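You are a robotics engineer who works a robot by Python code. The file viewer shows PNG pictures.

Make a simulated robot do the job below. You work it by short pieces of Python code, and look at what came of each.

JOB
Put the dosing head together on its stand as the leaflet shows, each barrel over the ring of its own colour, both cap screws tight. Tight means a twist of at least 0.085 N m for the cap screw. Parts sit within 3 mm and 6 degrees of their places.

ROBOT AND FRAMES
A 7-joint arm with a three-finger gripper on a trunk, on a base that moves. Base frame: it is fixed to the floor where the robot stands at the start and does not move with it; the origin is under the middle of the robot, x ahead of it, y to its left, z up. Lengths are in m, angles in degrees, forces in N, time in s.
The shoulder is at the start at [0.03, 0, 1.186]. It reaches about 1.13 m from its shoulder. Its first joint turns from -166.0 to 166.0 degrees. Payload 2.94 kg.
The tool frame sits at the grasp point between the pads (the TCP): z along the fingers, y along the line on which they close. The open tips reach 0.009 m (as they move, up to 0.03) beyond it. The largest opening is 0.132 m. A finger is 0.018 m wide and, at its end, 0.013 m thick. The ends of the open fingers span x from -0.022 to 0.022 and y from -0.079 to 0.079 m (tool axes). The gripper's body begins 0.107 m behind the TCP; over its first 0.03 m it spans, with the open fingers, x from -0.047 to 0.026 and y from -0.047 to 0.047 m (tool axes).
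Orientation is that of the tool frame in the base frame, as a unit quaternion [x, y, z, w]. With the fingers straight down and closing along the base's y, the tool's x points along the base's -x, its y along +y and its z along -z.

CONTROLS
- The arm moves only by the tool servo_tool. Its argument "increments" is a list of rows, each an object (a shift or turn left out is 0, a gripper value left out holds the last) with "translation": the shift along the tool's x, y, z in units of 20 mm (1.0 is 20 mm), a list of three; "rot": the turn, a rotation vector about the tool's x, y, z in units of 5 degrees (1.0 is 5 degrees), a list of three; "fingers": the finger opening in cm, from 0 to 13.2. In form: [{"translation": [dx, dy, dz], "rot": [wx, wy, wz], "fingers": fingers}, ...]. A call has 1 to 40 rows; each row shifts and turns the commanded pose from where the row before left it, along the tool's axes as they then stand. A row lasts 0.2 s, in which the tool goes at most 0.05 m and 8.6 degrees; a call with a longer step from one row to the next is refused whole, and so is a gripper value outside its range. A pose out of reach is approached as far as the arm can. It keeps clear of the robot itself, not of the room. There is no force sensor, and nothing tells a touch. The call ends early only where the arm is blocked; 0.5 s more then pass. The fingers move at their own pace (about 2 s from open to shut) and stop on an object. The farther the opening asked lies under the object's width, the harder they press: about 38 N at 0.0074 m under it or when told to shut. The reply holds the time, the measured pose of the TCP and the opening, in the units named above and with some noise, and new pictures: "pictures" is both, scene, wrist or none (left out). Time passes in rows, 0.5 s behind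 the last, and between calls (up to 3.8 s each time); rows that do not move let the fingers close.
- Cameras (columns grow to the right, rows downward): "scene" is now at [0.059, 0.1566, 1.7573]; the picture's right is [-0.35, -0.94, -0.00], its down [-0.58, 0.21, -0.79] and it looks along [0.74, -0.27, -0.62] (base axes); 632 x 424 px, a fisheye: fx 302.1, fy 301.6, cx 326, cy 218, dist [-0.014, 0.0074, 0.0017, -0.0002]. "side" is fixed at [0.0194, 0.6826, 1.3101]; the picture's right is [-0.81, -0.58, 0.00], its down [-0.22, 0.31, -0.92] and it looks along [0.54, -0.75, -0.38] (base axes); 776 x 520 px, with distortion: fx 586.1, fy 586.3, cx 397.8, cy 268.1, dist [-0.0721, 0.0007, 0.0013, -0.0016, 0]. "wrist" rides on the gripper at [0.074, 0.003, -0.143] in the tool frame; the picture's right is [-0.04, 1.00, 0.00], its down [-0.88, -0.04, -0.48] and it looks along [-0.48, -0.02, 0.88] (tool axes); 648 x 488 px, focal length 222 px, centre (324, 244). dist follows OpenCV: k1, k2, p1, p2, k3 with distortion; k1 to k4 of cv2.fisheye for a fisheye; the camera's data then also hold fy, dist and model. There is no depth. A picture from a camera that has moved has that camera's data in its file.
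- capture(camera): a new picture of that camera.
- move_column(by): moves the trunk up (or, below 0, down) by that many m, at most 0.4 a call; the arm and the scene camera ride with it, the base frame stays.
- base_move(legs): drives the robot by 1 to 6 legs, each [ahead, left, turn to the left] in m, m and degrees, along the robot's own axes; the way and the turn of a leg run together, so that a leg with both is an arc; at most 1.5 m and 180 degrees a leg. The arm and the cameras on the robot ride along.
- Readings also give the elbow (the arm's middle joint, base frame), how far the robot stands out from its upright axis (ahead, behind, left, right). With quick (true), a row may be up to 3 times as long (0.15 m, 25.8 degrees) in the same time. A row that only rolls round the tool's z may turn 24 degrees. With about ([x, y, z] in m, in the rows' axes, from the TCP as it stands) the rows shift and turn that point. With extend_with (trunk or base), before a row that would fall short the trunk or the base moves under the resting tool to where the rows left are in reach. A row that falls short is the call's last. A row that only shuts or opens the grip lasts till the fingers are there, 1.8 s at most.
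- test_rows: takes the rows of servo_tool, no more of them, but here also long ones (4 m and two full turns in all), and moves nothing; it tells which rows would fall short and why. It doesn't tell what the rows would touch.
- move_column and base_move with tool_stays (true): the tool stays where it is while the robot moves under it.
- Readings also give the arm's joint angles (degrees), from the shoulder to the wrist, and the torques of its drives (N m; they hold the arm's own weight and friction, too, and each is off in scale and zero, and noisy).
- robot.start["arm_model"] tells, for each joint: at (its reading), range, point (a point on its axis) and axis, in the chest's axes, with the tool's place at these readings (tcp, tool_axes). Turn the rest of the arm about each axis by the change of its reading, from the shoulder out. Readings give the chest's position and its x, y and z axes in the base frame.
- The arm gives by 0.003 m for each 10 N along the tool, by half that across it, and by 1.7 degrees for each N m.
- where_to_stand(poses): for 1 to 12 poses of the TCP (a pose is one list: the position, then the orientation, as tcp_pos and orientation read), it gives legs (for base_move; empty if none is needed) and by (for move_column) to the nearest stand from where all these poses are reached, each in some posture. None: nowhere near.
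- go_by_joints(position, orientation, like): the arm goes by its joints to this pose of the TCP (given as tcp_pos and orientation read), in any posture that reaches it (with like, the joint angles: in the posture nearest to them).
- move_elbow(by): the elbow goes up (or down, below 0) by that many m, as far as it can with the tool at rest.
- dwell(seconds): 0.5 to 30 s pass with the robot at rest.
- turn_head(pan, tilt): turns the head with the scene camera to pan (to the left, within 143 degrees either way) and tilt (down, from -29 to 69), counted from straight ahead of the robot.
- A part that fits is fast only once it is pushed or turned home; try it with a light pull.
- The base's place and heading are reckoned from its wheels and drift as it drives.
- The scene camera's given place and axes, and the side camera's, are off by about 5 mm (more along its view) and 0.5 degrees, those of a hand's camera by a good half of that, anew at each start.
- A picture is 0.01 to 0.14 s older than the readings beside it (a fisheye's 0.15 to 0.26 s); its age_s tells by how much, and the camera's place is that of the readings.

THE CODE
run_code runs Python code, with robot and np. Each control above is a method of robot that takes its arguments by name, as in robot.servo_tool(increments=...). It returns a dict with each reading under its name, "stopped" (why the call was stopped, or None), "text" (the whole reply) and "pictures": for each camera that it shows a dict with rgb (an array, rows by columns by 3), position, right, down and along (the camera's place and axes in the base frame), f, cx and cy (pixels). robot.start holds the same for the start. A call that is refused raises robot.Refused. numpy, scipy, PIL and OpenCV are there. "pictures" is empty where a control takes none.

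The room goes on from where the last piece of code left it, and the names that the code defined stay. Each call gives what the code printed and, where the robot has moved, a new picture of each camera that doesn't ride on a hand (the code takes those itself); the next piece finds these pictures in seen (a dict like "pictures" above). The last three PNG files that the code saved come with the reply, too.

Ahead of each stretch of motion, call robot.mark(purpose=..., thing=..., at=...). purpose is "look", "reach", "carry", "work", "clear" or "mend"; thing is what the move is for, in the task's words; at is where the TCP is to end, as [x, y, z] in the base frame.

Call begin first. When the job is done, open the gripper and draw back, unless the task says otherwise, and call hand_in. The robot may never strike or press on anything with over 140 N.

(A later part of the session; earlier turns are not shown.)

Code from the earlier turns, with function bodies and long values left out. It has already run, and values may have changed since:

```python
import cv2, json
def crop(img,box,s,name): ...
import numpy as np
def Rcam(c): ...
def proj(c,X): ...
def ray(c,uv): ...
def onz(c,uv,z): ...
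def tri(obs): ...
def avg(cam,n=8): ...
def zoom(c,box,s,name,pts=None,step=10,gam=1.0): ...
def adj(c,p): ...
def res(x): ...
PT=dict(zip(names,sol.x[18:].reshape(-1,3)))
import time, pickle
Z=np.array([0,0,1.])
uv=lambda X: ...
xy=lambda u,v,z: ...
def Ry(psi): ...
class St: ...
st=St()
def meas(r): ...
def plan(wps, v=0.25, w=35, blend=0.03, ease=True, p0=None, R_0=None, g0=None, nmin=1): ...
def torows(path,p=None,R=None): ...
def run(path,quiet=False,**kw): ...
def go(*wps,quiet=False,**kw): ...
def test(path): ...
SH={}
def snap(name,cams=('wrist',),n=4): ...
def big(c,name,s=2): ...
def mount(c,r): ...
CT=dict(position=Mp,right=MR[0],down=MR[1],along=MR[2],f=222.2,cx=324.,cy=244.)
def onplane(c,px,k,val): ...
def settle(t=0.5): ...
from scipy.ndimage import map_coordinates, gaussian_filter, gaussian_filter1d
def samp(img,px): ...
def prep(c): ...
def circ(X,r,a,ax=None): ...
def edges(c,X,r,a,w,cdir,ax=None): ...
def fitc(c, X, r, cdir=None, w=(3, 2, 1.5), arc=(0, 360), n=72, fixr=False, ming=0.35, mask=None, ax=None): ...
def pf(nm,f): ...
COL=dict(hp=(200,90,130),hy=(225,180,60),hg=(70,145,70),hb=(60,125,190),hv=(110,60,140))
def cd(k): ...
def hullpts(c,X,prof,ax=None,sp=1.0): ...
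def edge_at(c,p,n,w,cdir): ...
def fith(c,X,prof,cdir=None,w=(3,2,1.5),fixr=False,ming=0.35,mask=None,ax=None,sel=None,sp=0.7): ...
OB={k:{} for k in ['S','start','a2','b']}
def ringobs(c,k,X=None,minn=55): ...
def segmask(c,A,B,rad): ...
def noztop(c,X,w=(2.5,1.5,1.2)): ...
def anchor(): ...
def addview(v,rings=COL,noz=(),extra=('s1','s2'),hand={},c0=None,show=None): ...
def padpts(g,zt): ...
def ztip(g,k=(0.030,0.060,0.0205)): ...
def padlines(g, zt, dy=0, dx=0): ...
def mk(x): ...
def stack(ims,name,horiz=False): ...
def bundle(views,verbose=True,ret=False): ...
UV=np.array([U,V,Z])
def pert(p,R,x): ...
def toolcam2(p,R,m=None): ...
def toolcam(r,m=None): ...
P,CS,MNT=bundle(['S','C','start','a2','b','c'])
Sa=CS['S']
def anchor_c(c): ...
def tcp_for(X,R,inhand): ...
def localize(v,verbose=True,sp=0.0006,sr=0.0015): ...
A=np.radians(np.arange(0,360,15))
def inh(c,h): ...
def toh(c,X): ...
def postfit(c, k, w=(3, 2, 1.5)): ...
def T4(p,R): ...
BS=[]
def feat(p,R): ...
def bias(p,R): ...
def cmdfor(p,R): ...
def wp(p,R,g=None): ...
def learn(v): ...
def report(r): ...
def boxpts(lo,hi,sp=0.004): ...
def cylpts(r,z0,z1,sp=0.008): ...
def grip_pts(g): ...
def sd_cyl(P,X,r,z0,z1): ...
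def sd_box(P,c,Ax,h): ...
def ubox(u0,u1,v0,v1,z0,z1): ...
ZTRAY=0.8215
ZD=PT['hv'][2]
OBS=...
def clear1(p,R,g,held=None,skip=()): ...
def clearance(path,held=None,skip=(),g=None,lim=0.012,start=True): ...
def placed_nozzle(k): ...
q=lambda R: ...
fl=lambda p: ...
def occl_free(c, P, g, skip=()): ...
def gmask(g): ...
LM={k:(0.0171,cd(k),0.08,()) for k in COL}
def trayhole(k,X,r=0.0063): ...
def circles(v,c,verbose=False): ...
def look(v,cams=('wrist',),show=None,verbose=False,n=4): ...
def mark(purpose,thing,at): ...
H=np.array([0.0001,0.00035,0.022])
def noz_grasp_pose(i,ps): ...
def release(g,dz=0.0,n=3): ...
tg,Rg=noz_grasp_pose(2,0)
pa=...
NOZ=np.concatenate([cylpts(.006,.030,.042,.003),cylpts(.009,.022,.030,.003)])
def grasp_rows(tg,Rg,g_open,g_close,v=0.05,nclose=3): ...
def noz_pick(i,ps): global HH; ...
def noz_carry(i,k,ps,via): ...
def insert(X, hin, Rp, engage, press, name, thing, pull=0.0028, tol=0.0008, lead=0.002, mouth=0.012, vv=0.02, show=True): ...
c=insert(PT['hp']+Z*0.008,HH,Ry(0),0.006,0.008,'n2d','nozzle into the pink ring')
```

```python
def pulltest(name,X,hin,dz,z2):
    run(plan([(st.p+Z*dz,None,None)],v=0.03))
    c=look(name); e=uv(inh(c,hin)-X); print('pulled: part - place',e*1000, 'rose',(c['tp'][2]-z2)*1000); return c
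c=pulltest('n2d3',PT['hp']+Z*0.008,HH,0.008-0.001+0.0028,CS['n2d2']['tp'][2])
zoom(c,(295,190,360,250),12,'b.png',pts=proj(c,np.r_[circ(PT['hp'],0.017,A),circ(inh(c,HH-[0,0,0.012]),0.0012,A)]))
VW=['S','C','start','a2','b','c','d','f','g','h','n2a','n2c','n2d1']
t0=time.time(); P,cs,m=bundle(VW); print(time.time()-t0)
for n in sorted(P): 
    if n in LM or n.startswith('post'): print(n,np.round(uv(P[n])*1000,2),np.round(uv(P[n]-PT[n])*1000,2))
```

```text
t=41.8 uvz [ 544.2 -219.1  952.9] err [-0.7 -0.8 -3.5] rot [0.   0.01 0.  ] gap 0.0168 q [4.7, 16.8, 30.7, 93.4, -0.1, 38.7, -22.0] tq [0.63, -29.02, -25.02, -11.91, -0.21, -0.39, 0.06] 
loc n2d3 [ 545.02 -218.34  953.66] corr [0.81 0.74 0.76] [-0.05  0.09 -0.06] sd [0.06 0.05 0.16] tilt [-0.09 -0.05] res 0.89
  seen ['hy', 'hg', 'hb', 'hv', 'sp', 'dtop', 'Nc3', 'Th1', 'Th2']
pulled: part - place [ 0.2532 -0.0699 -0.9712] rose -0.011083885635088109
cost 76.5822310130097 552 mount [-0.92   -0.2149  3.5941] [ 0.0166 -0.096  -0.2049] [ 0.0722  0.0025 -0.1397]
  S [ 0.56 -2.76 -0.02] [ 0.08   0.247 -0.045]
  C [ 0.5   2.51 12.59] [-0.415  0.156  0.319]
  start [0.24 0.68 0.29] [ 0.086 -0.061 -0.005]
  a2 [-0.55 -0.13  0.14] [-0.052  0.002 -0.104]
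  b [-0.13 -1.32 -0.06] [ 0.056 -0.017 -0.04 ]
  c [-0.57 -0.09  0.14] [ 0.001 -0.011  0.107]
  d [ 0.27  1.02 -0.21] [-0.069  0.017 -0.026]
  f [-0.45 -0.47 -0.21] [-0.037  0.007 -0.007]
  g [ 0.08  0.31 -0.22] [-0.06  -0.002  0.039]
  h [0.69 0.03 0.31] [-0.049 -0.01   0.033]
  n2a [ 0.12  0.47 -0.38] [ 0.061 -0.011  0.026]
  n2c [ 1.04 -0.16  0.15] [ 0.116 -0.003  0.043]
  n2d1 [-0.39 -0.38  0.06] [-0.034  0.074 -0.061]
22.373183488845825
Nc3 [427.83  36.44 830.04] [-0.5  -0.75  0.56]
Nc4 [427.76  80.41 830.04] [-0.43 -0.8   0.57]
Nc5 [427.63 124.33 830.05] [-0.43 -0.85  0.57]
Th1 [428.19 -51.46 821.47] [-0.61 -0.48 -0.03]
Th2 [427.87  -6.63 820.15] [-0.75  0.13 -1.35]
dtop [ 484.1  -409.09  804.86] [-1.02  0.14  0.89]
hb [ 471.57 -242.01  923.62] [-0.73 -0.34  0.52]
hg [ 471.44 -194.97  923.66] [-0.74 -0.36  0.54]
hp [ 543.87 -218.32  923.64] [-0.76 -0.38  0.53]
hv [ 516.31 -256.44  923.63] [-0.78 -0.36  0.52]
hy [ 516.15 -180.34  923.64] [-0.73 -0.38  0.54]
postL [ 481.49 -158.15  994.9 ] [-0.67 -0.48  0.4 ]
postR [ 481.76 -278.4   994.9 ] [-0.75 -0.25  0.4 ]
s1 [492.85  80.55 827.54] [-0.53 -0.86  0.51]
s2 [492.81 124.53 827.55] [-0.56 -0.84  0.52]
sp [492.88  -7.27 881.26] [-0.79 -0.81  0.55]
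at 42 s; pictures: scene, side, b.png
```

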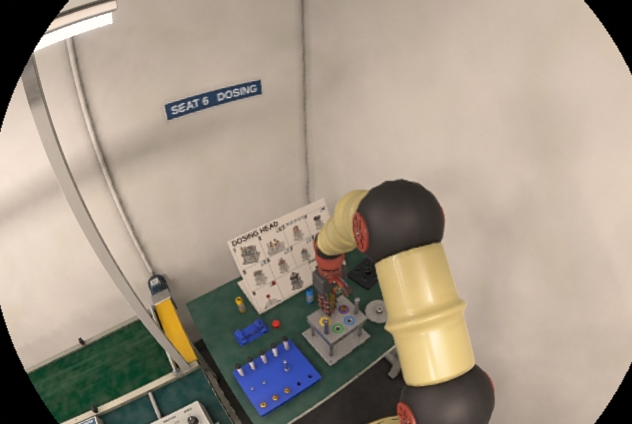

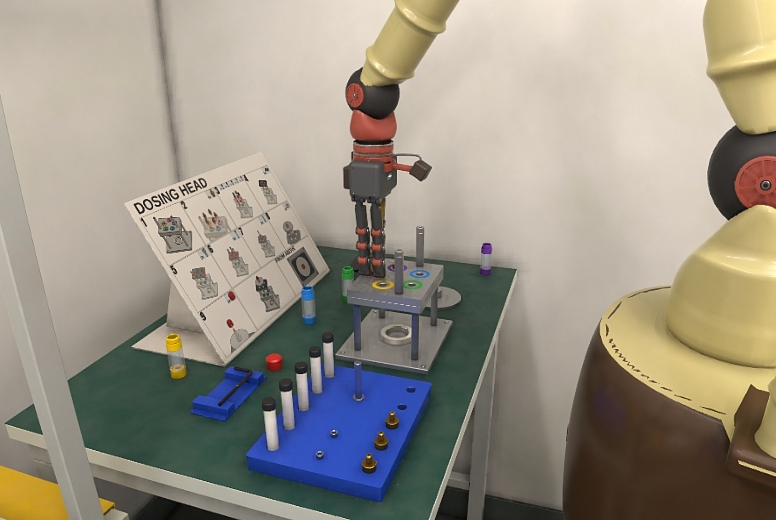

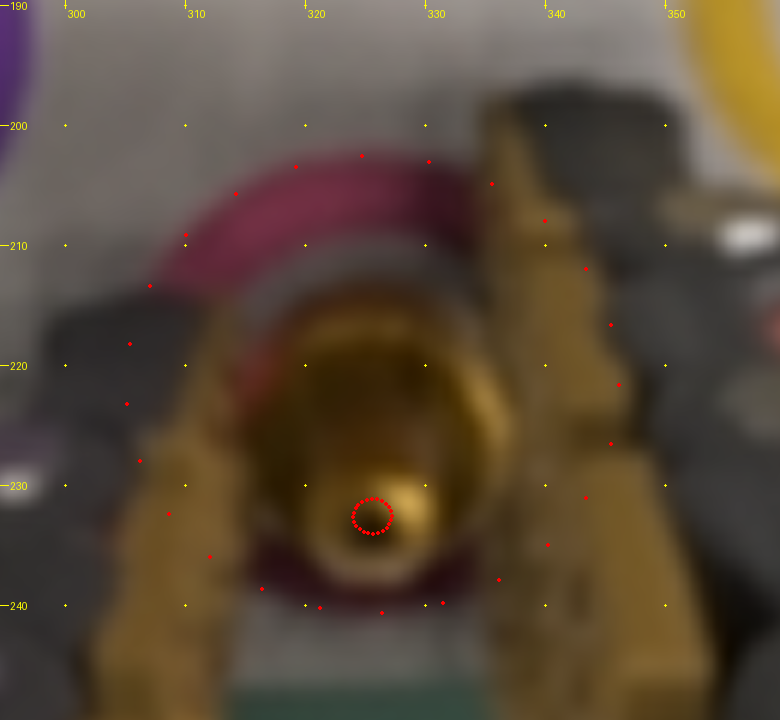

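```python
sh=np.mean([P[k]-PT[k] for k in COL],0); old=dict(PT)
for n in P: PT[n]=P[n]-sh
for n in ('Nc1','Nc2'): PT[n]=P.get(n,old[n]+sh)-sh
PT['Th1'][2]=PT['Th2'][2]=ZTRAY-0.001; PT['Th2'][:2]=PT['Nc2'][:2]
def trayhole(k,X,r=0.0063): PT[k]=np.array([X[0],X[1],ZTRAY-0.001]); LM[k]=(r,(0,0,1),0.22,())
for k in('Th1','Th2'): LM[k]=(0.0063,(0,0,1),0.22,())
placed_nozzle('hp'); HELD=[]
def noz_next(i,ps,via):
    tg,Rg=noz_grasp_pose(i,ps); mark('clear','nozzle',st.p+Z*0.04)
    release(2.4,-0.0028,2)
    pa=plan([(st.p+Z*0.04,None,2.4)]+[wp(xy(*p),Ry(a),2.5) for p,a in via]+[wp(tg+Z*0.075,Rg,2.7),wp(tg+Z*0.022,Rg,2.7)],v=0.2,blend=0.025)
    s=clearance(pa,skip=('deck',)); assert all(v[0]>2 for v in s.values())
    mark('reach','next nozzle',tg); run(pa); settle(); v='n%da'%i
    c=look(v,show='c.png'); learn(v); print('part in tool',toh(c,PT['Nc%d'%i])*1000)
for ps in (-25,-30,-35,-40): print(ps,{k:round(v*1000,1) for k,v in clear1(*noz_grasp_pose(3,ps),0.026).items() if v<0.012},{k:round(v*1000,1) for k,v in clear1(PT['hy']+Z*0.03,Ry(ps),0.024).items() if v<0.012})
noz_next(3,-30,[((0.54,-0.11,0.995),-8)])
```

```text
-25 {'tray': np.float64(0.2), 'N3': np.float64(3.9), 'Ns3': np.float64(9.1), 'N4': np.float64(5.4), 'Ns4': np.float64(6.0)} {'deck': np.float64(0.3), 'postL': np.float64(11.3)}
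-30 {'tray': np.float64(0.2), 'N3': np.float64(3.9), 'Ns3': np.float64(9.1), 'N4': np.float64(3.6), 'Ns4': np.float64(4.2)} {'deck': np.float64(0.3)}
-35 {'tray': np.float64(0.2), 'N3': np.float64(4.0), 'Ns3': np.float64(9.1), 'N4': np.float64(2.2), 'Ns4': np.float64(2.5)} {'deck': np.float64(0.3)}
-40 {'tray': np.float64(0.2), 'N3': np.float64(4.0), 'Ns3': np.float64(9.2), 'N4': np.float64(1.7), 'Ns4': np.float64(2.8)} {'deck': np.float64(0.3)}
  clearance {'nhp': (np.float64(3.2), 0), 'nshp': (np.float64(7.3), 1), 'Ns4': (np.float64(8.9), 11), 'Ns3': (np.float64(10.1), 11)} rows 12
t=46.3 uvz [428.8  37.2 874.7] err [0.3 0.7 1.2] rot [-0.15 -0.06  0.1 ] gap 0.0266 q [-23.9, 7.7, 42.0, 112.0, -0.4, 18.1, 36.8] tq [-0.5, -20.2, -18.08, -5.45, -0.23, -0.11, 0.14] 
t=46.8 uvz [428.9  37.1 874.7] err [0.4 0.7 1.2] rot [-0.15 -0.06  0.1 ] gap 0.0266 q [-23.9, 7.7, 42.0, 111.9, -0.4, 18.1, 36.8] tq [-0.12, -19.9, -17.97, -5.72, -0.16, -0.21, 0.1] 
loc n3a [428.56  35.65 873.88] corr [-0.36 -1.49 -0.82] [ 0.02 -0.   -0.05] sd [0.19 0.17 0.32] tilt [ 0.06 -0.13] res 0.77
  seen ['s2', 'Nc4', 'Nc5', 'Th1']
  off [0.08 1.47 1.54] [-0.29  0.15  0.03] pred [0.   2.28 1.17]
part in tool [ 0.6545  1.0741 44.3665]
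at 47 s; pictures: scene, side, c.png
```

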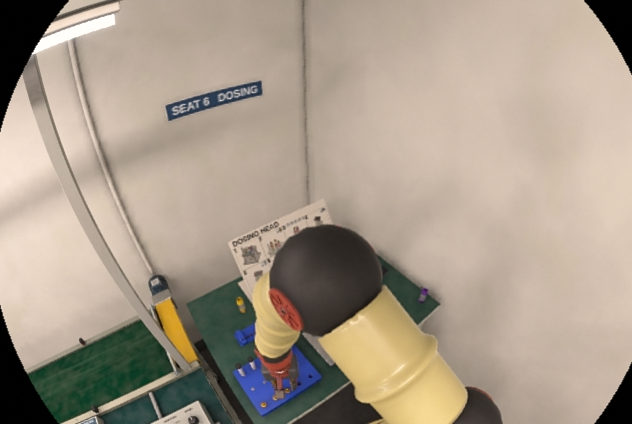

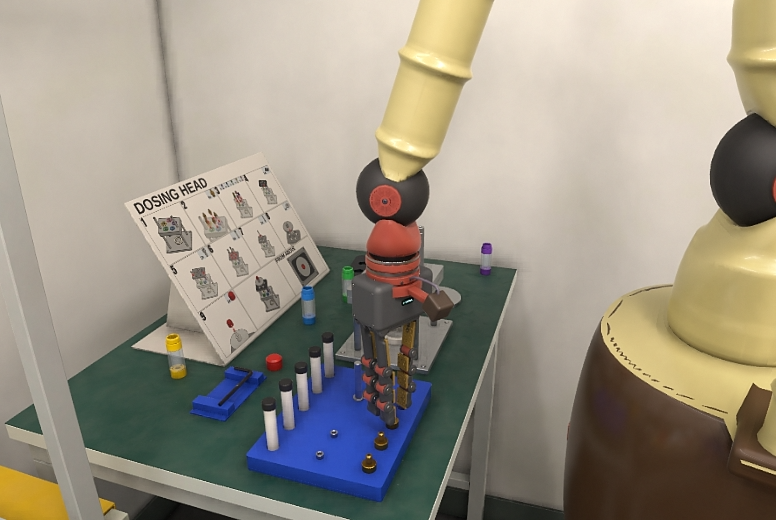

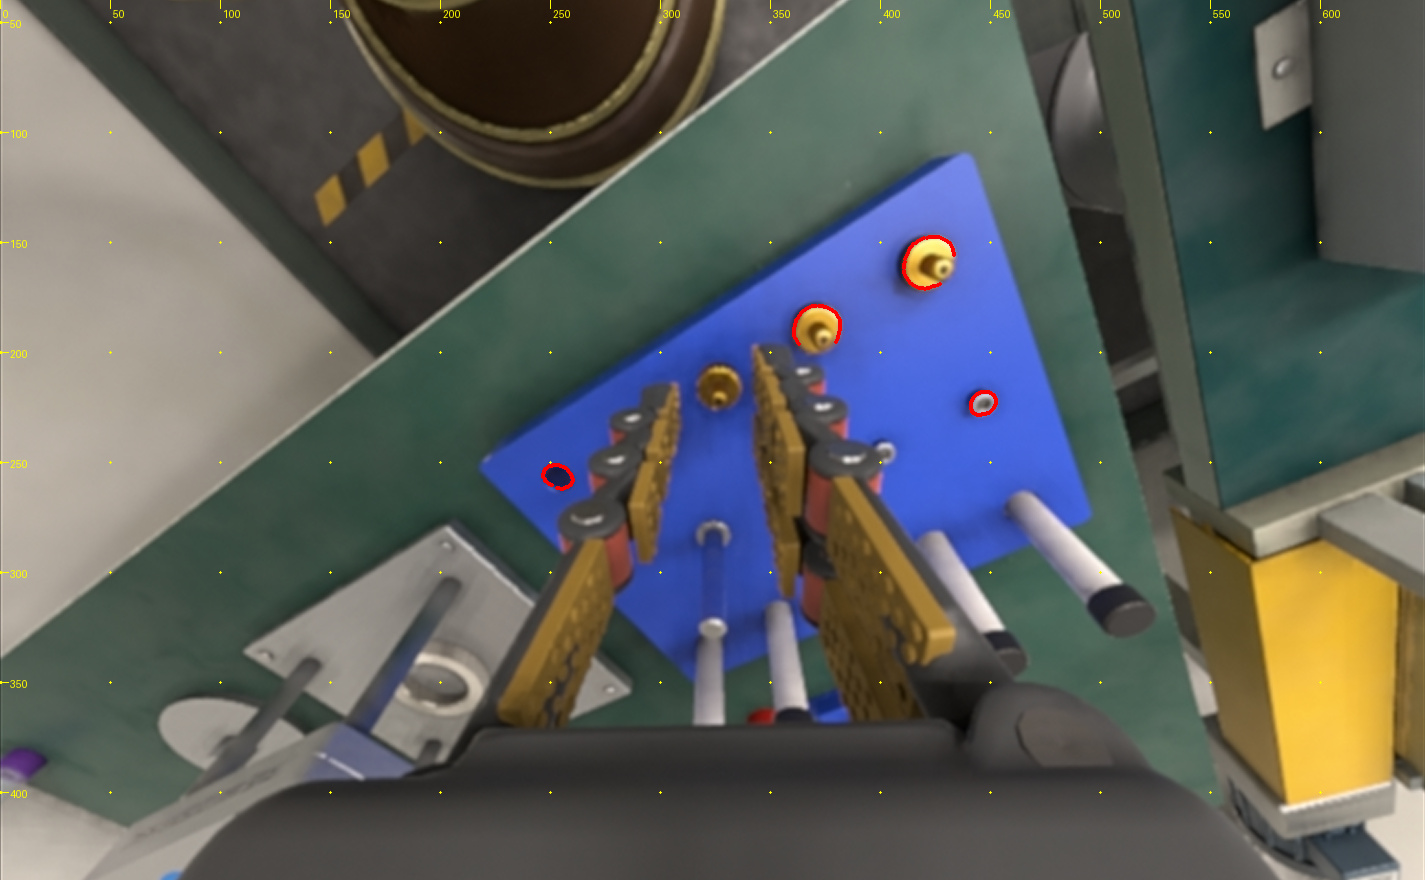

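```python
HELD=[NOZ]
noz_pick(3,-30)
noz_carry(3,'hy',-30,[((0.44,0.015,0.94),-30),((0.53,-0.08,0.995),-30),((0.535,-0.15,0.997),-30)])
```

```text
clearance {'N4': (np.float64(4.1), 4), 'Ns4': (np.float64(4.7), 4)} rows 8
t=49.7 uvz [427.5  37.3 852. ] err [-1.   0.8  0.5] rot [ 0.31 -0.14 -0.13] gap 0.0167 q [-23.7, 10.2, 43.5, 110.6, 1.3, 15.4, 35.0] tq [0.08, -20.71, -17.88, -5.3, -0.17, -0.2, 0.14] 
loc n3b [428.55  37.   850.61] corr [ 1.06 -0.27 -1.39] [ 0.04 -0.03 -0.01] sd [0.18 0.16 0.26] tilt [0.17 0.36] res 0.6
  seen ['s1', 's2', 'Nc4', 'Nc5', 'Th1']
part in tool [-0.1379 -0.304  21.0965]
  clearance {'deck': (np.float64(6.1), 11), 'N4': (np.float64(8.1), 0), 'Ns4': (np.float64(8.6), 0), 'postL': (np.float64(11.6), 11)} rows 12
t=52.6 uvz [ 516.7 -180.9  972.5] err [-0.1 -0.5  1.3] rot [ 0.06 -0.15  0.09] gap 0.0167 q [2.2, 11.1, 31.6, 99.6, 0.2, 37.4, 10.1] tq [-0.28, -24.05, -20.72, -9.22, -0.04, -0.23, 0.05] 
t=53.1 uvz [ 516.7 -181.5  971.6] err [-0.1 -1.1  0.4] rot [ 0.06 -0.15  0.09] gap 0.0167 q [2.1, 11.2, 31.6, 99.5, 0.3, 37.3, 10.1] tq [0.0, -24.64, -21.03, -8.89, -0.1, -0.22, 0.1] 
loc n3c [ 516.57 -180.93  970.94] corr [-0.17  0.56 -0.66] [ 0.06  0.01 -0.06] sd [0.09 0.14 0.21] tilt [0.15 0.12] res 0.38
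  seen ['hg', 'hb', 'hv', 's1', 'sp', 'Th1', 'Th2']
  off [-0.41  2.29  2.  ] [ 0.09 -0.06  0.  ] pred [-0.18  2.88  2.24]
stub - hole [-0.1333 -0.5138  6.7338]
at 53 s; pictures: scene, side, a.png, b.png
```

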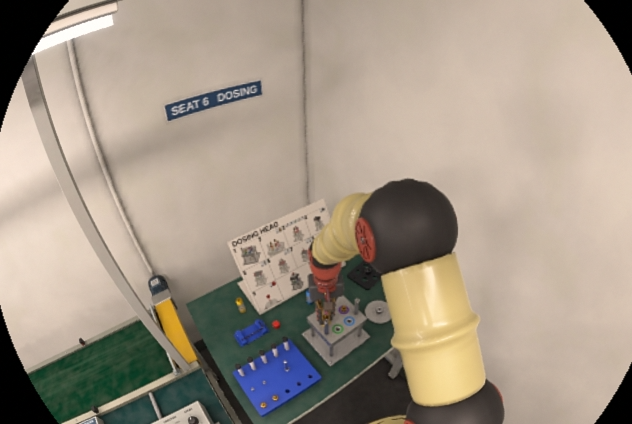

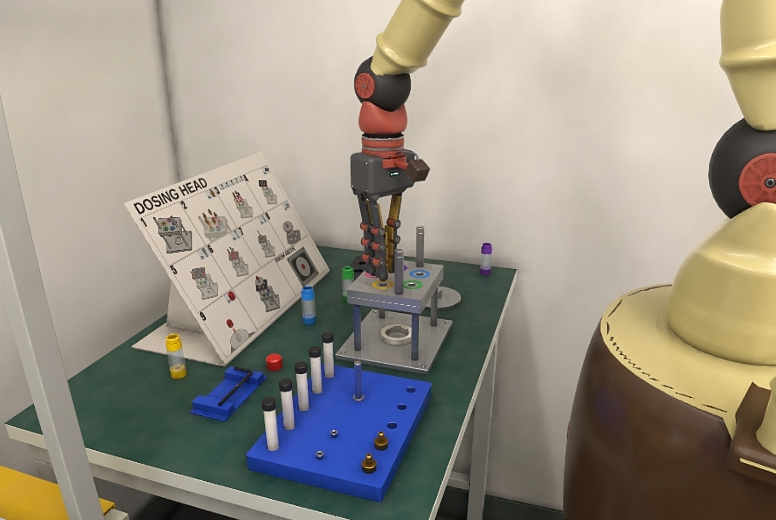

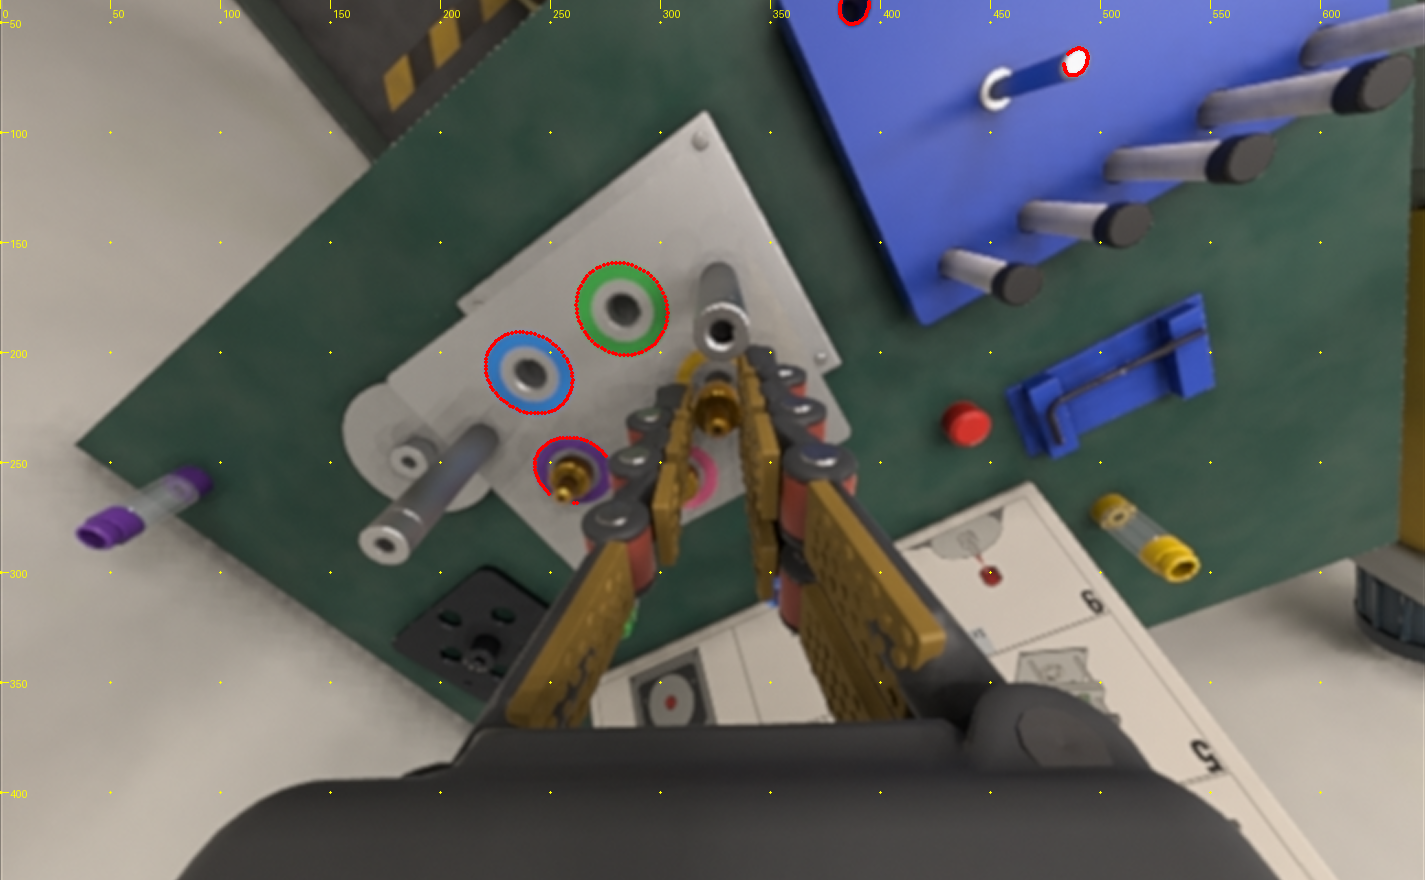

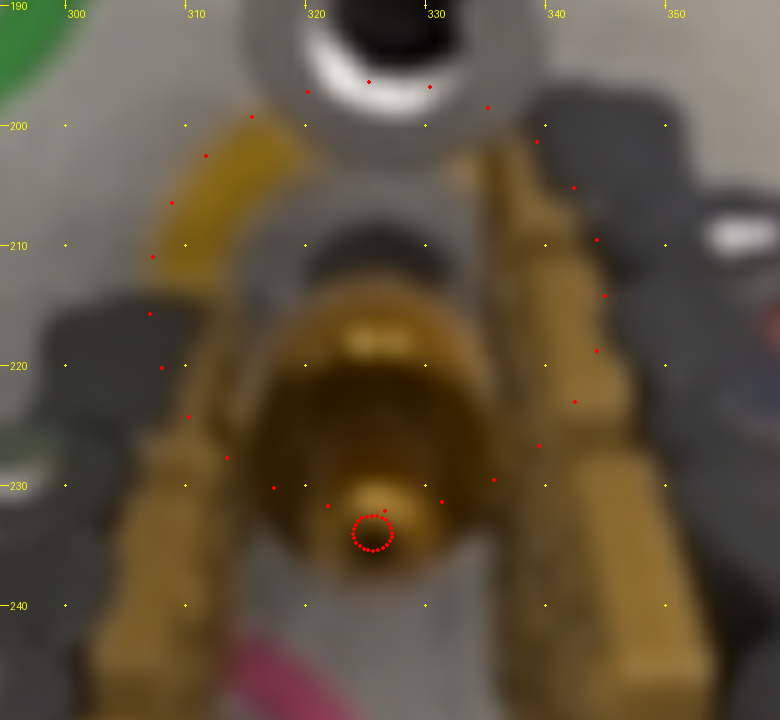

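```python
c=insert(PT['hy']+Z*0.008,HH,Ry(-30),0.006,0.008,'n3d','nozzle into the yellow ring',tol=0.0013)
zoom(c,(295,190,360,250),12,'b.png',pts=proj(c,np.r_[circ(PT['hy'],0.017,A),circ(inh(c,HH-[0,0,0.012]),0.0012,A)]))
```

```text
t=54.5 uvz [ 515.2 -180.6  959.4] err [-1.6 -0.3  1.2] rot [ 0.1  -0.05  0.1 ] gap 0.0167 q [2.1, 12.2, 32.2, 99.2, 0.3, 36.1, 10.2] tq [-0.47, -22.89, -19.66, -8.9, -0.12, -0.59, 0.11] 
loc n3d1 [ 516.78 -180.28  959.17] corr [ 1.54  0.31 -0.23] [ 0.08  0.01 -0.05] sd [0.07 0.13 0.19] tilt [0.04 0.18] res 0.38
  seen ['hg', 'hb', 'hv', 's1', 'sp', 'Th1']
part - place [-0.0098  0.1103  6.9565]
t=55.8 uvz [ 516.1 -179.6  951.9] err [-0.7  0.7  7.7] rot [ 0.06 -0.15  0.1 ] gap 0.0167 q [2.0, 13.1, 32.5, 98.7, 0.2, 35.4, 10.3] tq [0.62, -15.75, -14.61, -7.57, -0.23, -2.42, 0.11] 
loc n3d2 [ 516.61 -180.26  951.98] corr [ 0.53 -0.66  0.08] [-0.06 -0.06 -0.12] sd [0.07 0.12 0.18] tilt [0.21 0.  ] res 0.33
  seen ['hg', 'hb', 's1', 'sp', 'Th1']
pressed: part - place [-0.1228  0.0693 -0.2324]
t=56.8 uvz [ 516.3 -179.7  952. ] err [-0.5  0.7 -2.8] rot [ 0.05  0.12 -0.01] gap 0.0167 q [2.0, 12.8, 32.5, 99.0, 0.2, 35.7, 10.4] tq [0.14, -27.08, -23.41, -10.97, -0.29, -0.91, 0.15] 
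loc n3d3 [ 516.77 -180.22  952.15] corr [ 0.5  -0.56  0.15] [0.04 0.05 0.01] sd [0.08 0.12 0.19] tilt [-0.15  0.09] res 0.49
  seen ['hg', 'hb', 's1', 'sp', 'Th1']
pulled: part - place [-0.0965  0.1358 -0.0597]
at 57 s; pictures: scene, side, b.png
```

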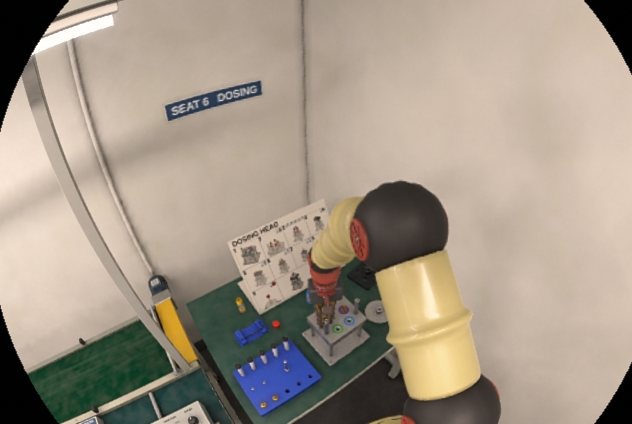

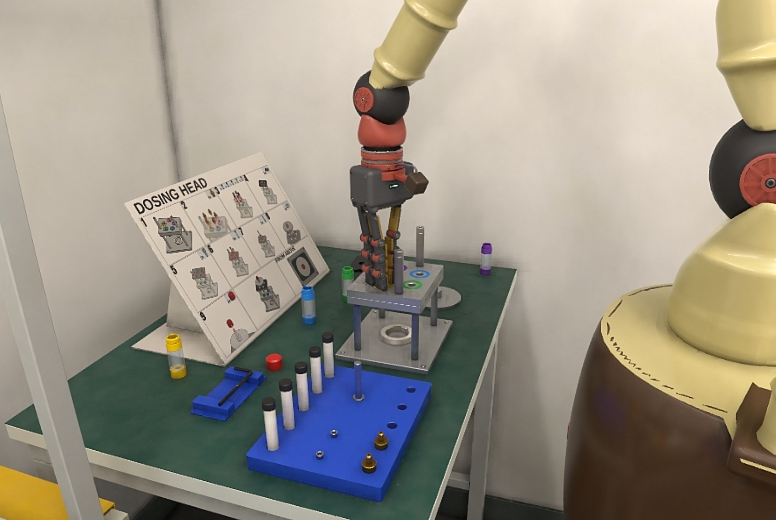

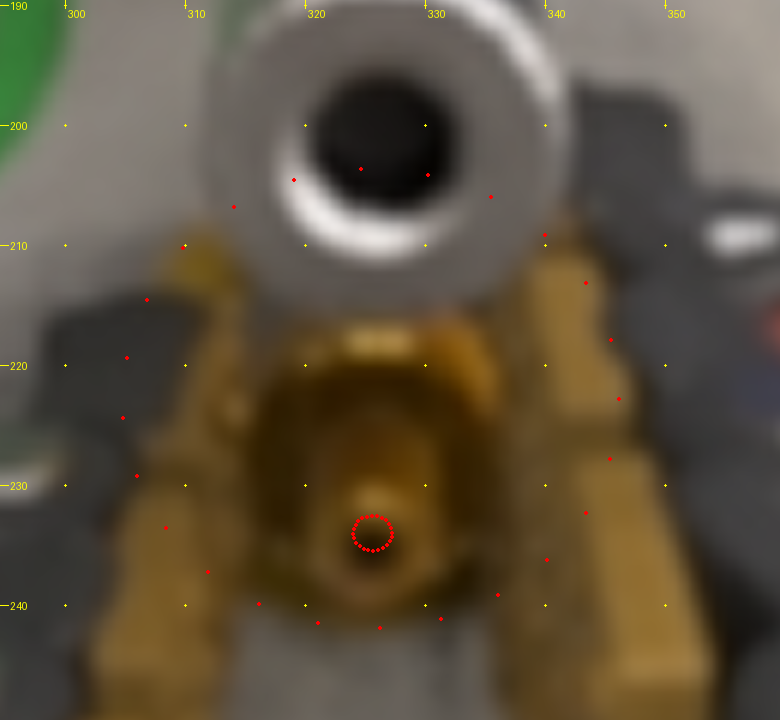

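```python
placed_nozzle('hy'); HELD=[]
noz_next(5,-40,[((0.53,-0.11,0.995),-32)])
HELD=[NOZ]
noz_pick(5,-40)
noz_carry(5,'hb',-40,[((0.428,0.09,0.92),-40),((0.425,-0.08,0.995),-40),((0.428,-0.19,0.997),-40)])
```

```text
clearance {'nhy': (np.float64(3.3), 0), 'nshy': (np.float64(6.9), 1), 'postL': (np.float64(10.1), 3), 'Ns5': (np.float64(10.1), 12)} rows 13
t=61.1 uvz [427.2 123.9 874.5] err [-1.  -0.5  1. ] rot [0.05 0.1  0.24] gap 0.0268 q [-35.9, 9.1, 41.7, 109.2, 0.4, 19.8, 57.8] tq [-0.51, -21.27, -18.77, -5.7, -0.21, -0.25, 0.13] 
t=61.6 uvz [427.1 123.8 874.6] err [-1.1 -0.6  1.1] rot [0.05 0.1  0.24] gap 0.0268 q [-35.9, 9.0, 41.7, 109.2, 0.4, 19.8, 57.8] tq [-0.07, -20.79, -18.51, -6.22, -0.11, -0.21, 0.09] 
loc n5a [427.4  124.9  874.25] corr [ 0.31  1.1  -0.35] [ 0.06 -0.03  0.01] sd [0.25 0.23 0.42] tilt [-0.07  0.12] res 0.56
  seen ['s1', 'Nc5', 'Th1', 'Th2']
  off [-0.62  1.49  1.98] [-0.2   0.2   0.24] pred [0.21 0.96 1.25]
part in tool [-0.9802  0.4322 44.7262]
  clearance {} rows 8
t=64.0 uvz [427.7 125.  851.5] err [-0.5  0.6 -0. ] rot [ 0.31  0.09 -0.23] gap 0.017 q [-35.8, 11.6, 43.1, 107.8, 1.3, 17.2, 57.3] tq [0.19, -21.27, -18.42, -5.4, -0.17, -0.32, 0.09] 
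loc n5b [427.51 125.44 850.4 ] corr [-0.16  0.46 -1.1 ] [ 0.04  0.   -0.01] sd [0.31 0.72 0.69] tilt [-0.09  0.35] res 0.18
  seen ['Th1', 'Th2']
part in tool [-1.2474 -0.0856 20.8706]
  clearance {'deck': (np.float64(5.8), 13)} rows 14
t=67.3 uvz [ 470.8 -240.5  971.8] err [-1.4  1.5  0.9] rot [-0.1   0.05  0.35] gap 0.017 q [10.2, 9.2, 32.6, 101.5, -0.2, 36.6, 12.3] tq [0.03, -23.16, -20.47, -9.22, -0.24, -0.06, 0.09] 
t=67.8 uvz [ 471.2 -240.9  971.4] err [-1.   1.1  0.5] rot [-0.05  0.16  0.35] gap 0.017 q [10.2, 9.2, 32.6, 101.4, -0.2, 36.6, 12.2] tq [-0.06, -23.29, -20.55, -9.28, -0.14, -0.23, 0.07] 
loc n5c [ 473.03 -241.23  971.18] corr [ 1.87 -0.3  -0.22] [-0.06  0.01 -0.03] sd [0.17 0.11 0.44] tilt [-0.16 -0.11] res 0.4
  seen ['hg', 'sp', 'Th1']
  off [0.81 2.47 1.68] [-0.1   0.05  0.33] pred [-0.05  1.71  1.45]
stub - hole [0.7397 0.6725 7.2175]
at 68 s; pictures: scene, side, c.png, a.png, b.png
```

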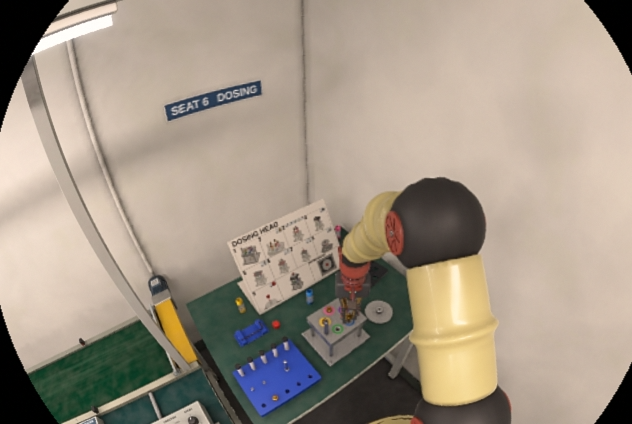

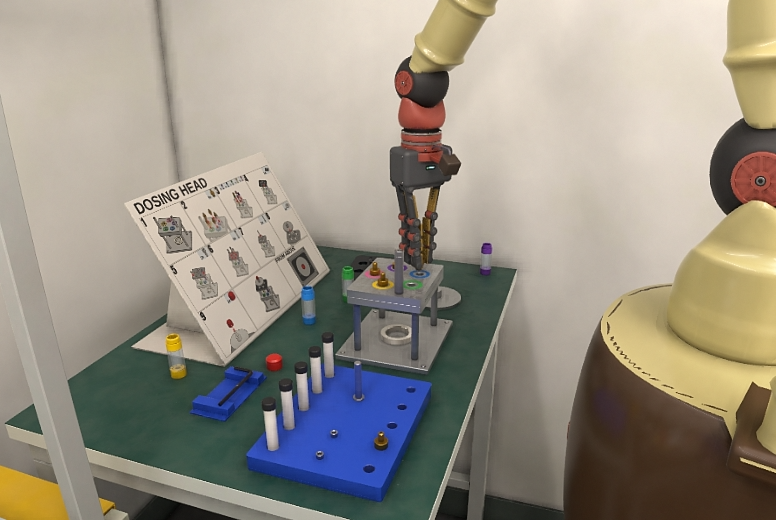

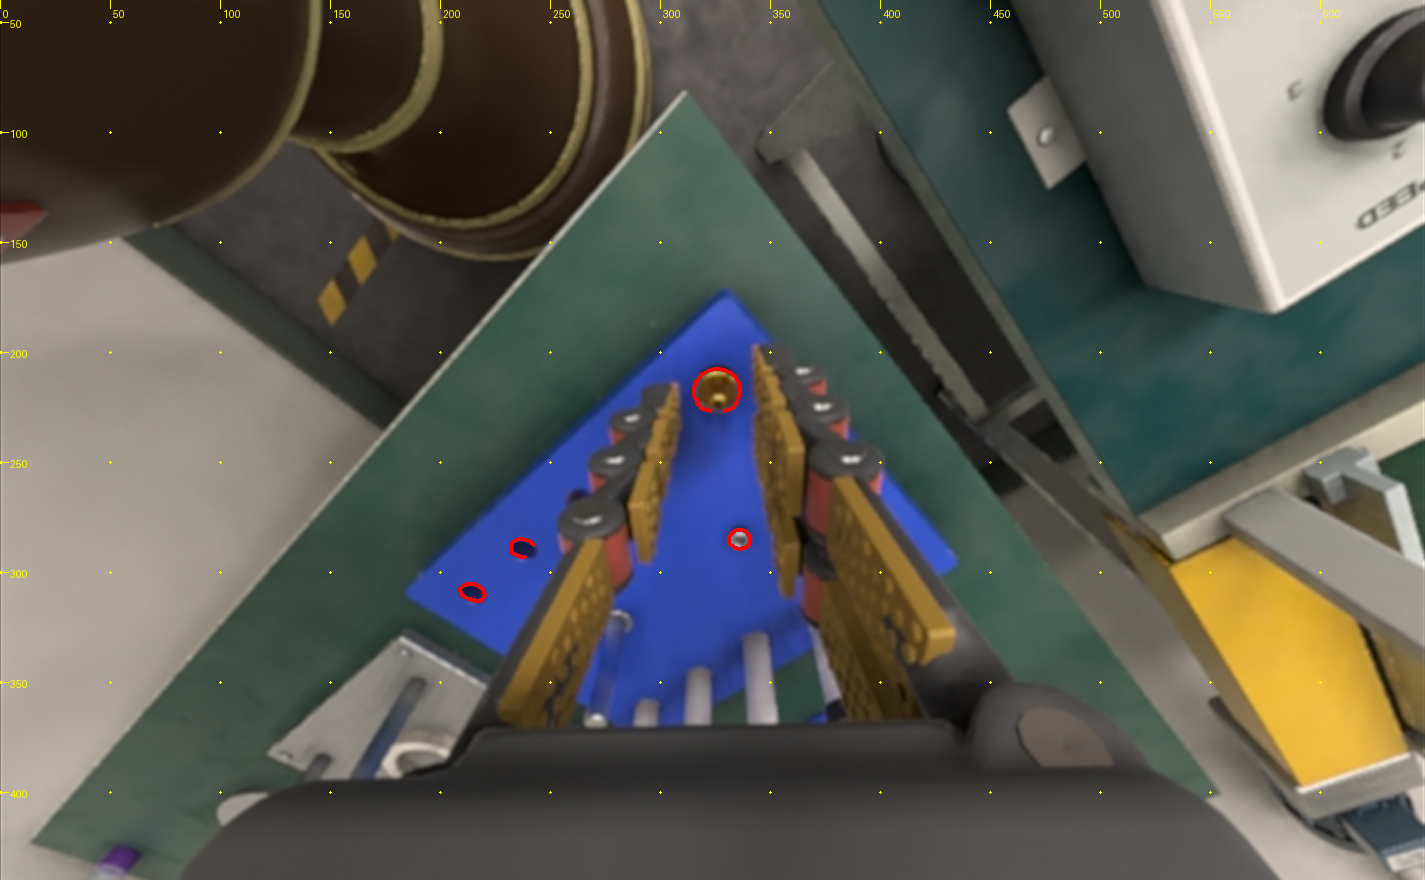

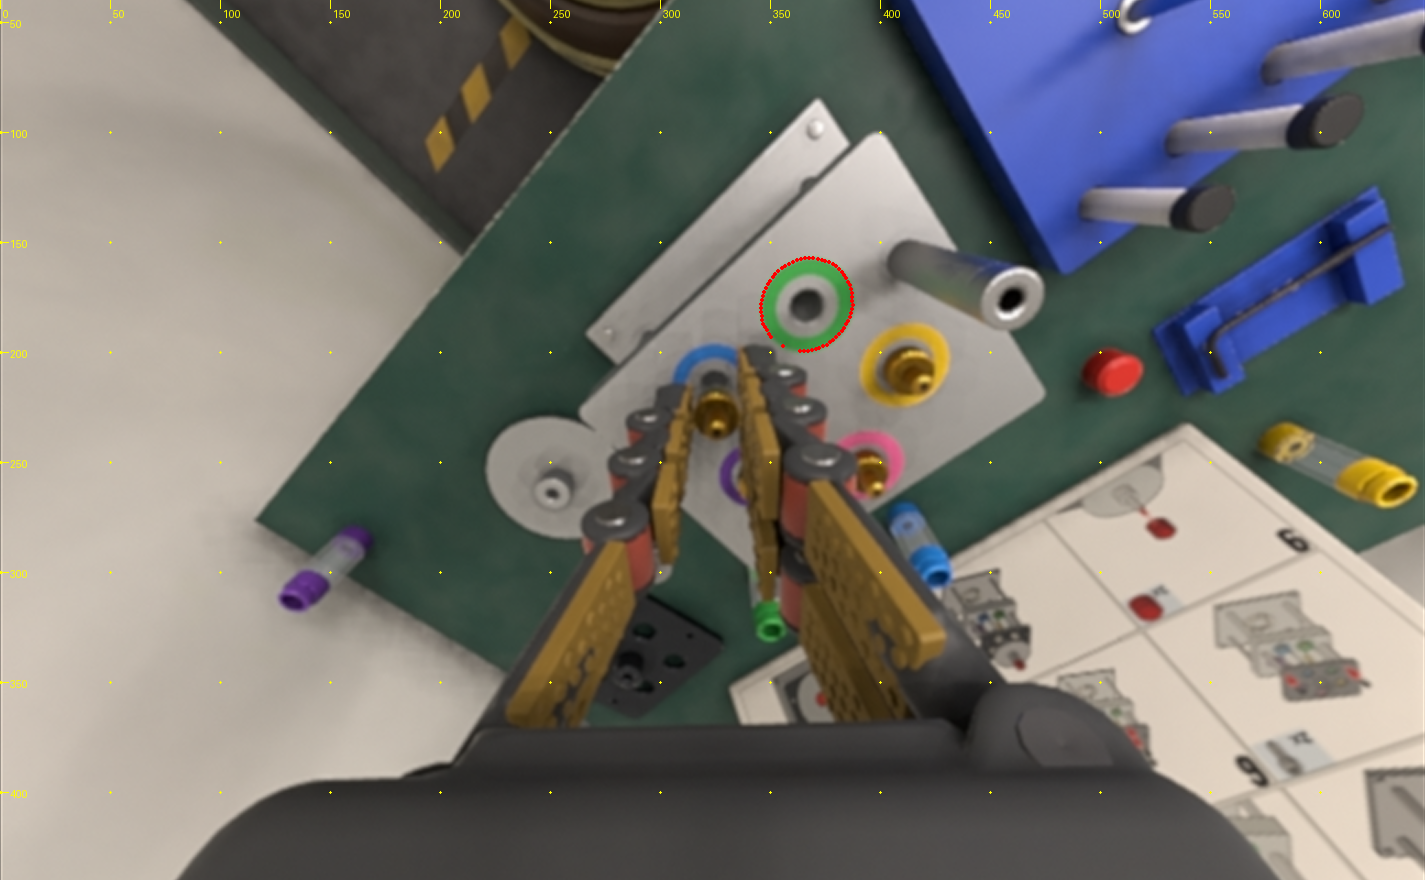

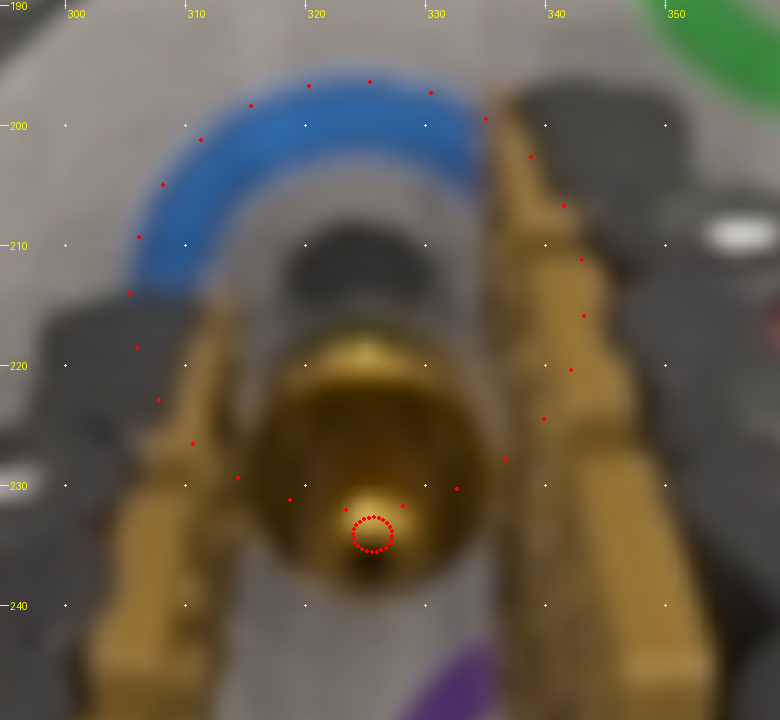

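```python
c=CS['n5c']; circles('n5c',c,True)
def darkspot(c,px,r=2.5,sig=0.7):
    g=c['rgb'].astype(float)[:,:,:2].sum(2); x0,y0=int(round(px[0])),int(round(px[1])); s=10
    sub=cv2.resize(g[y0-6:y0+7,x0-6:x0+7],None,fx=s,fy=s,interpolation=cv2.INTER_CUBIC); sub=gaussian_filter(sub,sig*s)
    yy,xx=np.mgrid[:sub.shape[0],:sub.shape[1]]; U_=(xx+.5)/s-.5+x0-6; V_=(yy+.5)/s-.5+y0-6
    sub[np.hypot(U_-px[0],V_-px[1])>r]=1e9; k=np.unravel_index(np.argmin(sub),sub.shape); return np.array([U_[k],V_[k]])
ims=[]
for v,zz in [('h',0.022),('n2c',0.0229),('n3c',0.0211),('n5c',0.0209)]:
    cc=CS[v]; cT=adj(CT,MNT); p=darkspot(cc,(325.3,236.5) if v=='n5c' else (325.4,234),r=2); print(v,p,onplane(cT,p,2,zz-0.011)*1000)
    ims.append(zoom(cc,(310,208,342,246),11,None,pts=list(proj(cT,circ(np.array([0,0.0003,zz]),0.009,A)))+[p],gam=0.7))
stack(ims,'a.png',True)
snap('n5c_',('side',),6); Sx=dict(Sa); Sx['rgb']=SH['n5c_']['side']['rgb']
zoom(Sx,(400,250,440,285),25,'b.png',pts=proj(Sx,circ(inh(c,HH+[0,0,0.019]),0.006,A)),gam=0.7)
```

```text
hy [ 516.94 -179.92  923.11] r=17.24 rms=0.15 n=69 px=[410.6  206.33]
hg [ 472.18 -194.62  923.13] r=17.14 rms=0.07 n=65 px=[366.41 179.12]
sp [493.53  -6.91 880.73] r=4.06 rms=0.16 n=66 px=[573.42  19.62]
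Th1 [429.08 -51.   820.5 ] r=6.71 rms=0.11 n=72 px=[442.4   19.72]
h [325.45 234.15] [-0.9589  0.2033 11.    ]
n2c [325.45 233.65] [-0.9758  0.2055 11.9   ]
n3c [325.65 235.15] [-1.361   0.3354 10.1   ]
n5c [325.35 236.55] [-2.4251  0.0688  9.9   ]
at 68 s; pictures: a.png, b.png
```

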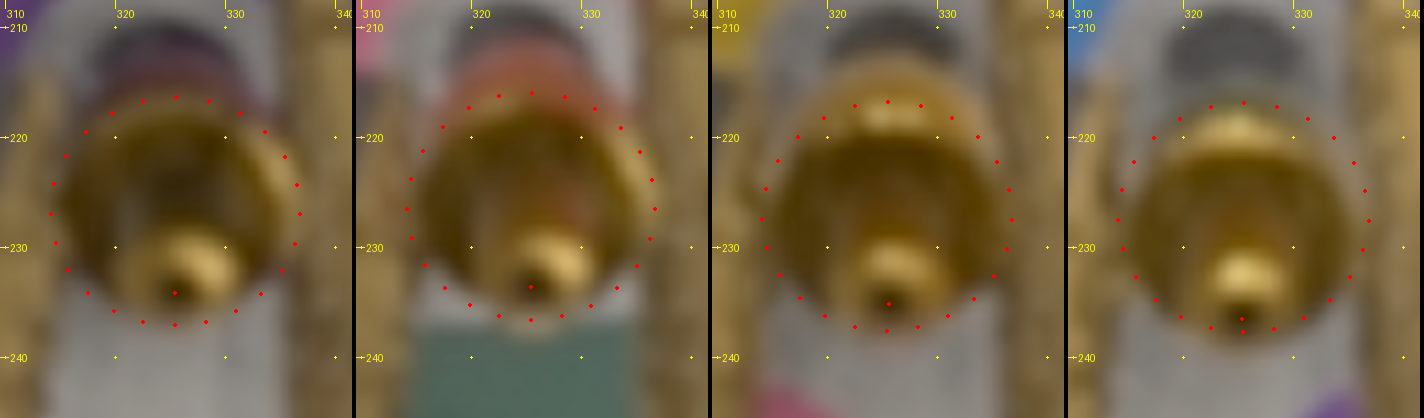

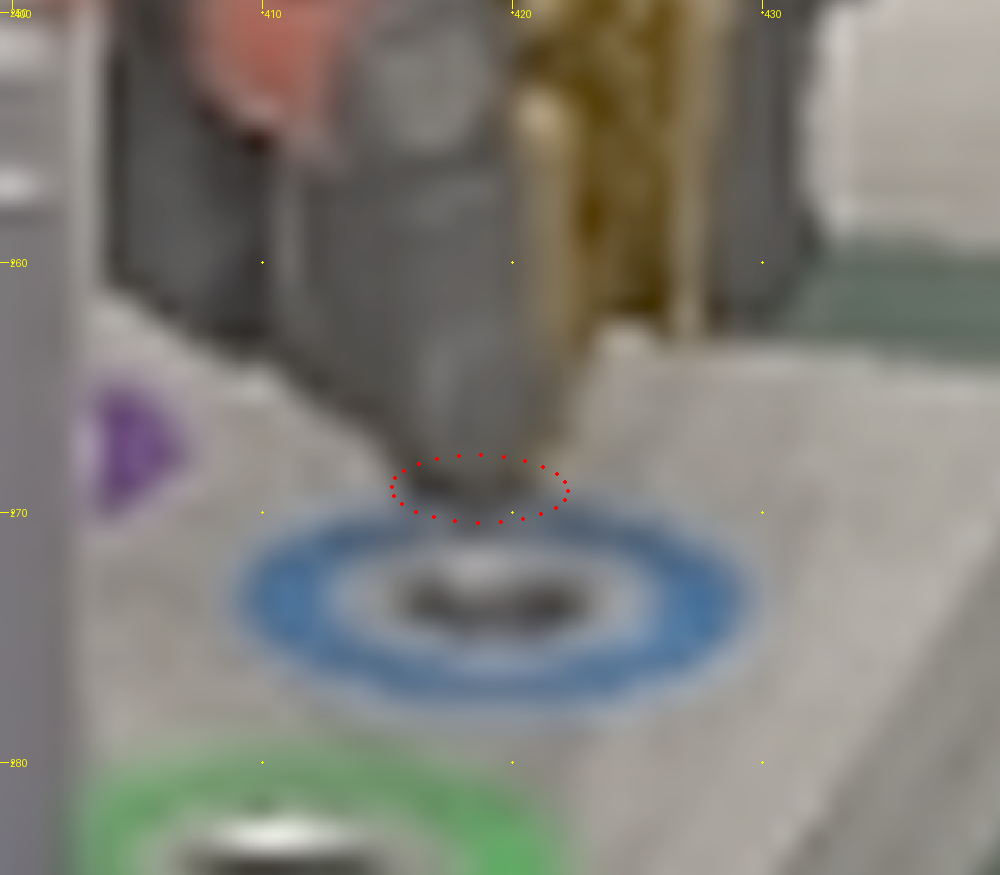

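```python
import inspect
def circles(v,c,verbose=False):
    g=SH[v]['r']['finger_gap']; gm=gmask(g).copy(); OB[v]={}; E=[]
    for Hh in HELD: cv2.fillConvexPoly(gm,cv2.convexHull(np.int32(np.round(proj(adj(CT,MNT),Hh)))),1)
    a=np.arange(0,360,5.)
    for k,(r_,cdr,sg,own) in LM.items():
        X=PT[k]
        if (X-c['position'])@c['along']<0.05: continue
        P=circ(X,r_,np.radians(a)); px=proj(c,P); ok=(px[:,0]>4)&(px[:,0]<643)&(px[:,1]>4)&(px[:,1]<483)
        if ok.sum()<30: continue
        ok[ok]&=gm[np.int32(px[ok,1]+.5),np.int32(px[ok,0]+.5)]==0
        ok&=occl_free(c,P,g,own)
        for (zz,u0,u1,v0,v1) in SLABS:
            if X[2]<zz-0.004:
                t=(zz-c['position'][2])/(P[:,2]-c['position'][2]); Q=(c['position']+(P-c['position'])*t[:,None])@UV.T
                ok&=~((Q[:,0]>u0)&(Q[:,0]<u1)&(Q[:,1]>v0)&(Q[:,1]<v1))
        big_=r_>0.012
        if ok.sum()<(24 if big_ else 40): continue
        part=ok.sum()<50
        f=fitc(c,X,r_,cdr,w=(3.5,2,1.5) if r_>0.01 else (2.5,2,1.5),arc=[(t,t+1) for t in a[ok]],fixr=part and big_)
        if verbose: pf(k,f)
        if f and f['n']>=0.8*ok.sum() and f['n']>=(22 if big_ else 38) and f['rms']<(0.2 if big_ else 0.27) and abs(f['r']-r_)<0.0006:
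            OB[v][k]=(f['px'],sg*min((72/f['n'])**2,4)*max(1,f['rms']/0.1 if big_ else 1)); E+=list(f['e'])
    return E
SLABS=[(ZD,.44,.57,-.298,-.14),(ZD-0.025,.44,.57,-.298,-.14)]
for k in COL: LM[k]=(0.01718,)+LM[k][1:]
circles('n5c',CS['n5c'],True); c=localize('n5c'); BS.pop(); learn('n5c')
HH=np.array([-0.0012,0.0002,0.0209]); print('stub - hole',uv(inh(c,HH+[0,0,0.02])-PT['hb'])*1000)
c=insert(PT['hb']+Z*0.008,HH,Ry(-40),0.006,0.008,'n5d','nozzle into the blue ring',tol=0.0013)
zoom(c,(295,190,360,250),12,'b.png',pts=proj(c,np.r_[circ(PT['hb'],0.017,A),circ(inh(c,HH-[0,0,0.012]),0.0012,A)]))
```

```text
hp [ 544.77 -217.47  923.11] r=17.18 rms=0.11 n=29 px=[392.39 251.37]
hy [ 516.94 -179.92  923.11] r=17.24 rms=0.15 n=69 px=[410.6  206.33]
hg [ 472.18 -194.61  923.13] r=17.14 rms=0.07 n=64 px=[366.41 179.12]
sp [493.53  -6.91 880.73] r=4.06 rms=0.16 n=66 px=[573.42  19.62]
dtop [ 484.8  -409.07  804.33] r=52.70 rms=0.12 n=37 px=[253.47 258.64]
Th1 [429.08 -51.   820.5 ] r=6.71 rms=0.11 n=72 px=[442.4   19.72]
loc n5c [ 473.01 -241.27  971.13] corr [ 1.86 -0.34 -0.27] [-0.05  0.01 -0.04] sd [0.16 0.1  0.32] tilt [-0.16 -0.09] res 0.52
  off [0.79 2.42 1.64] [-0.08  0.05  0.32] pred [-0.05  1.71  1.45]
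stub - hole [ 1.6249 -0.3056  7.1386]
t=69.2 uvz [ 470.4 -241.1  960.2] err [-0.9 -0.1  2.2] rot [-0.05 -0.1  -0.24] gap 0.017 q [10.4, 9.9, 33.3, 101.4, 0.1, 35.2, 12.2] tq [1.97, -20.74, -19.0, -8.36, -0.61, -0.12, 0.09] 
loc n5d1 [ 470.75 -240.75  960.21] corr [0.38 0.36 0.01] [0.03 0.09 0.05] sd [0.22 0.12 0.34] tilt [ 0.01 -0.02] res 0.72
  seen ['hp', 'hy', 'hg', 'dtop', 'Th1']
part - place [-0.5227  0.2699  8.216 ]
t=70.5 uvz [ 471.5 -241.7  952. ] err [ 0.4 -0.8  8. ] rot [-0.15 -0.05 -0.24] gap 0.017 q [10.3, 10.7, 33.7, 101.0, 0.0, 34.3, 12.5] tq [-0.08, -14.46, -13.31, -5.18, -0.22, -0.75, 0.13] 
loc n5d2 [ 471.18 -240.78  951.9 ] corr [-0.27  0.87 -0.1 ] [ 0.04  0.03 -0.02] sd [0.16 0.08 0.31] tilt [ 0.01 -0.12] res 0.63
  seen ['hp', 'hy', 'hg', 'sp', 'dtop', 'Th1']
pressed: part - place [-0.0903  0.1966 -0.0953]
t=71.4 uvz [ 471.5 -241.8  952.1] err [ 0.5 -0.9 -2.6] rot [ 0.01  0.01 -0.23] gap 0.017 q [10.4, 10.4, 33.7, 101.3, 0.2, 34.4, 12.2] tq [2.03, -24.5, -21.01, -9.07, -0.61, -0.13, 0.08] 
loc n5d3 [ 471.2  -240.87  951.84] corr [-0.32  0.91 -0.26] [0.   0.06 0.  ] sd [0.18 0.08 0.32] tilt [-0.06  0.  ] res 0.73
  seen ['hp', 'hy', 'hg', 'sp', 'dtop', 'Th1']
pulled: part - place [-0.0984  0.1521 -0.1493]
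at 71 s; pictures: scene, side, b.png
```

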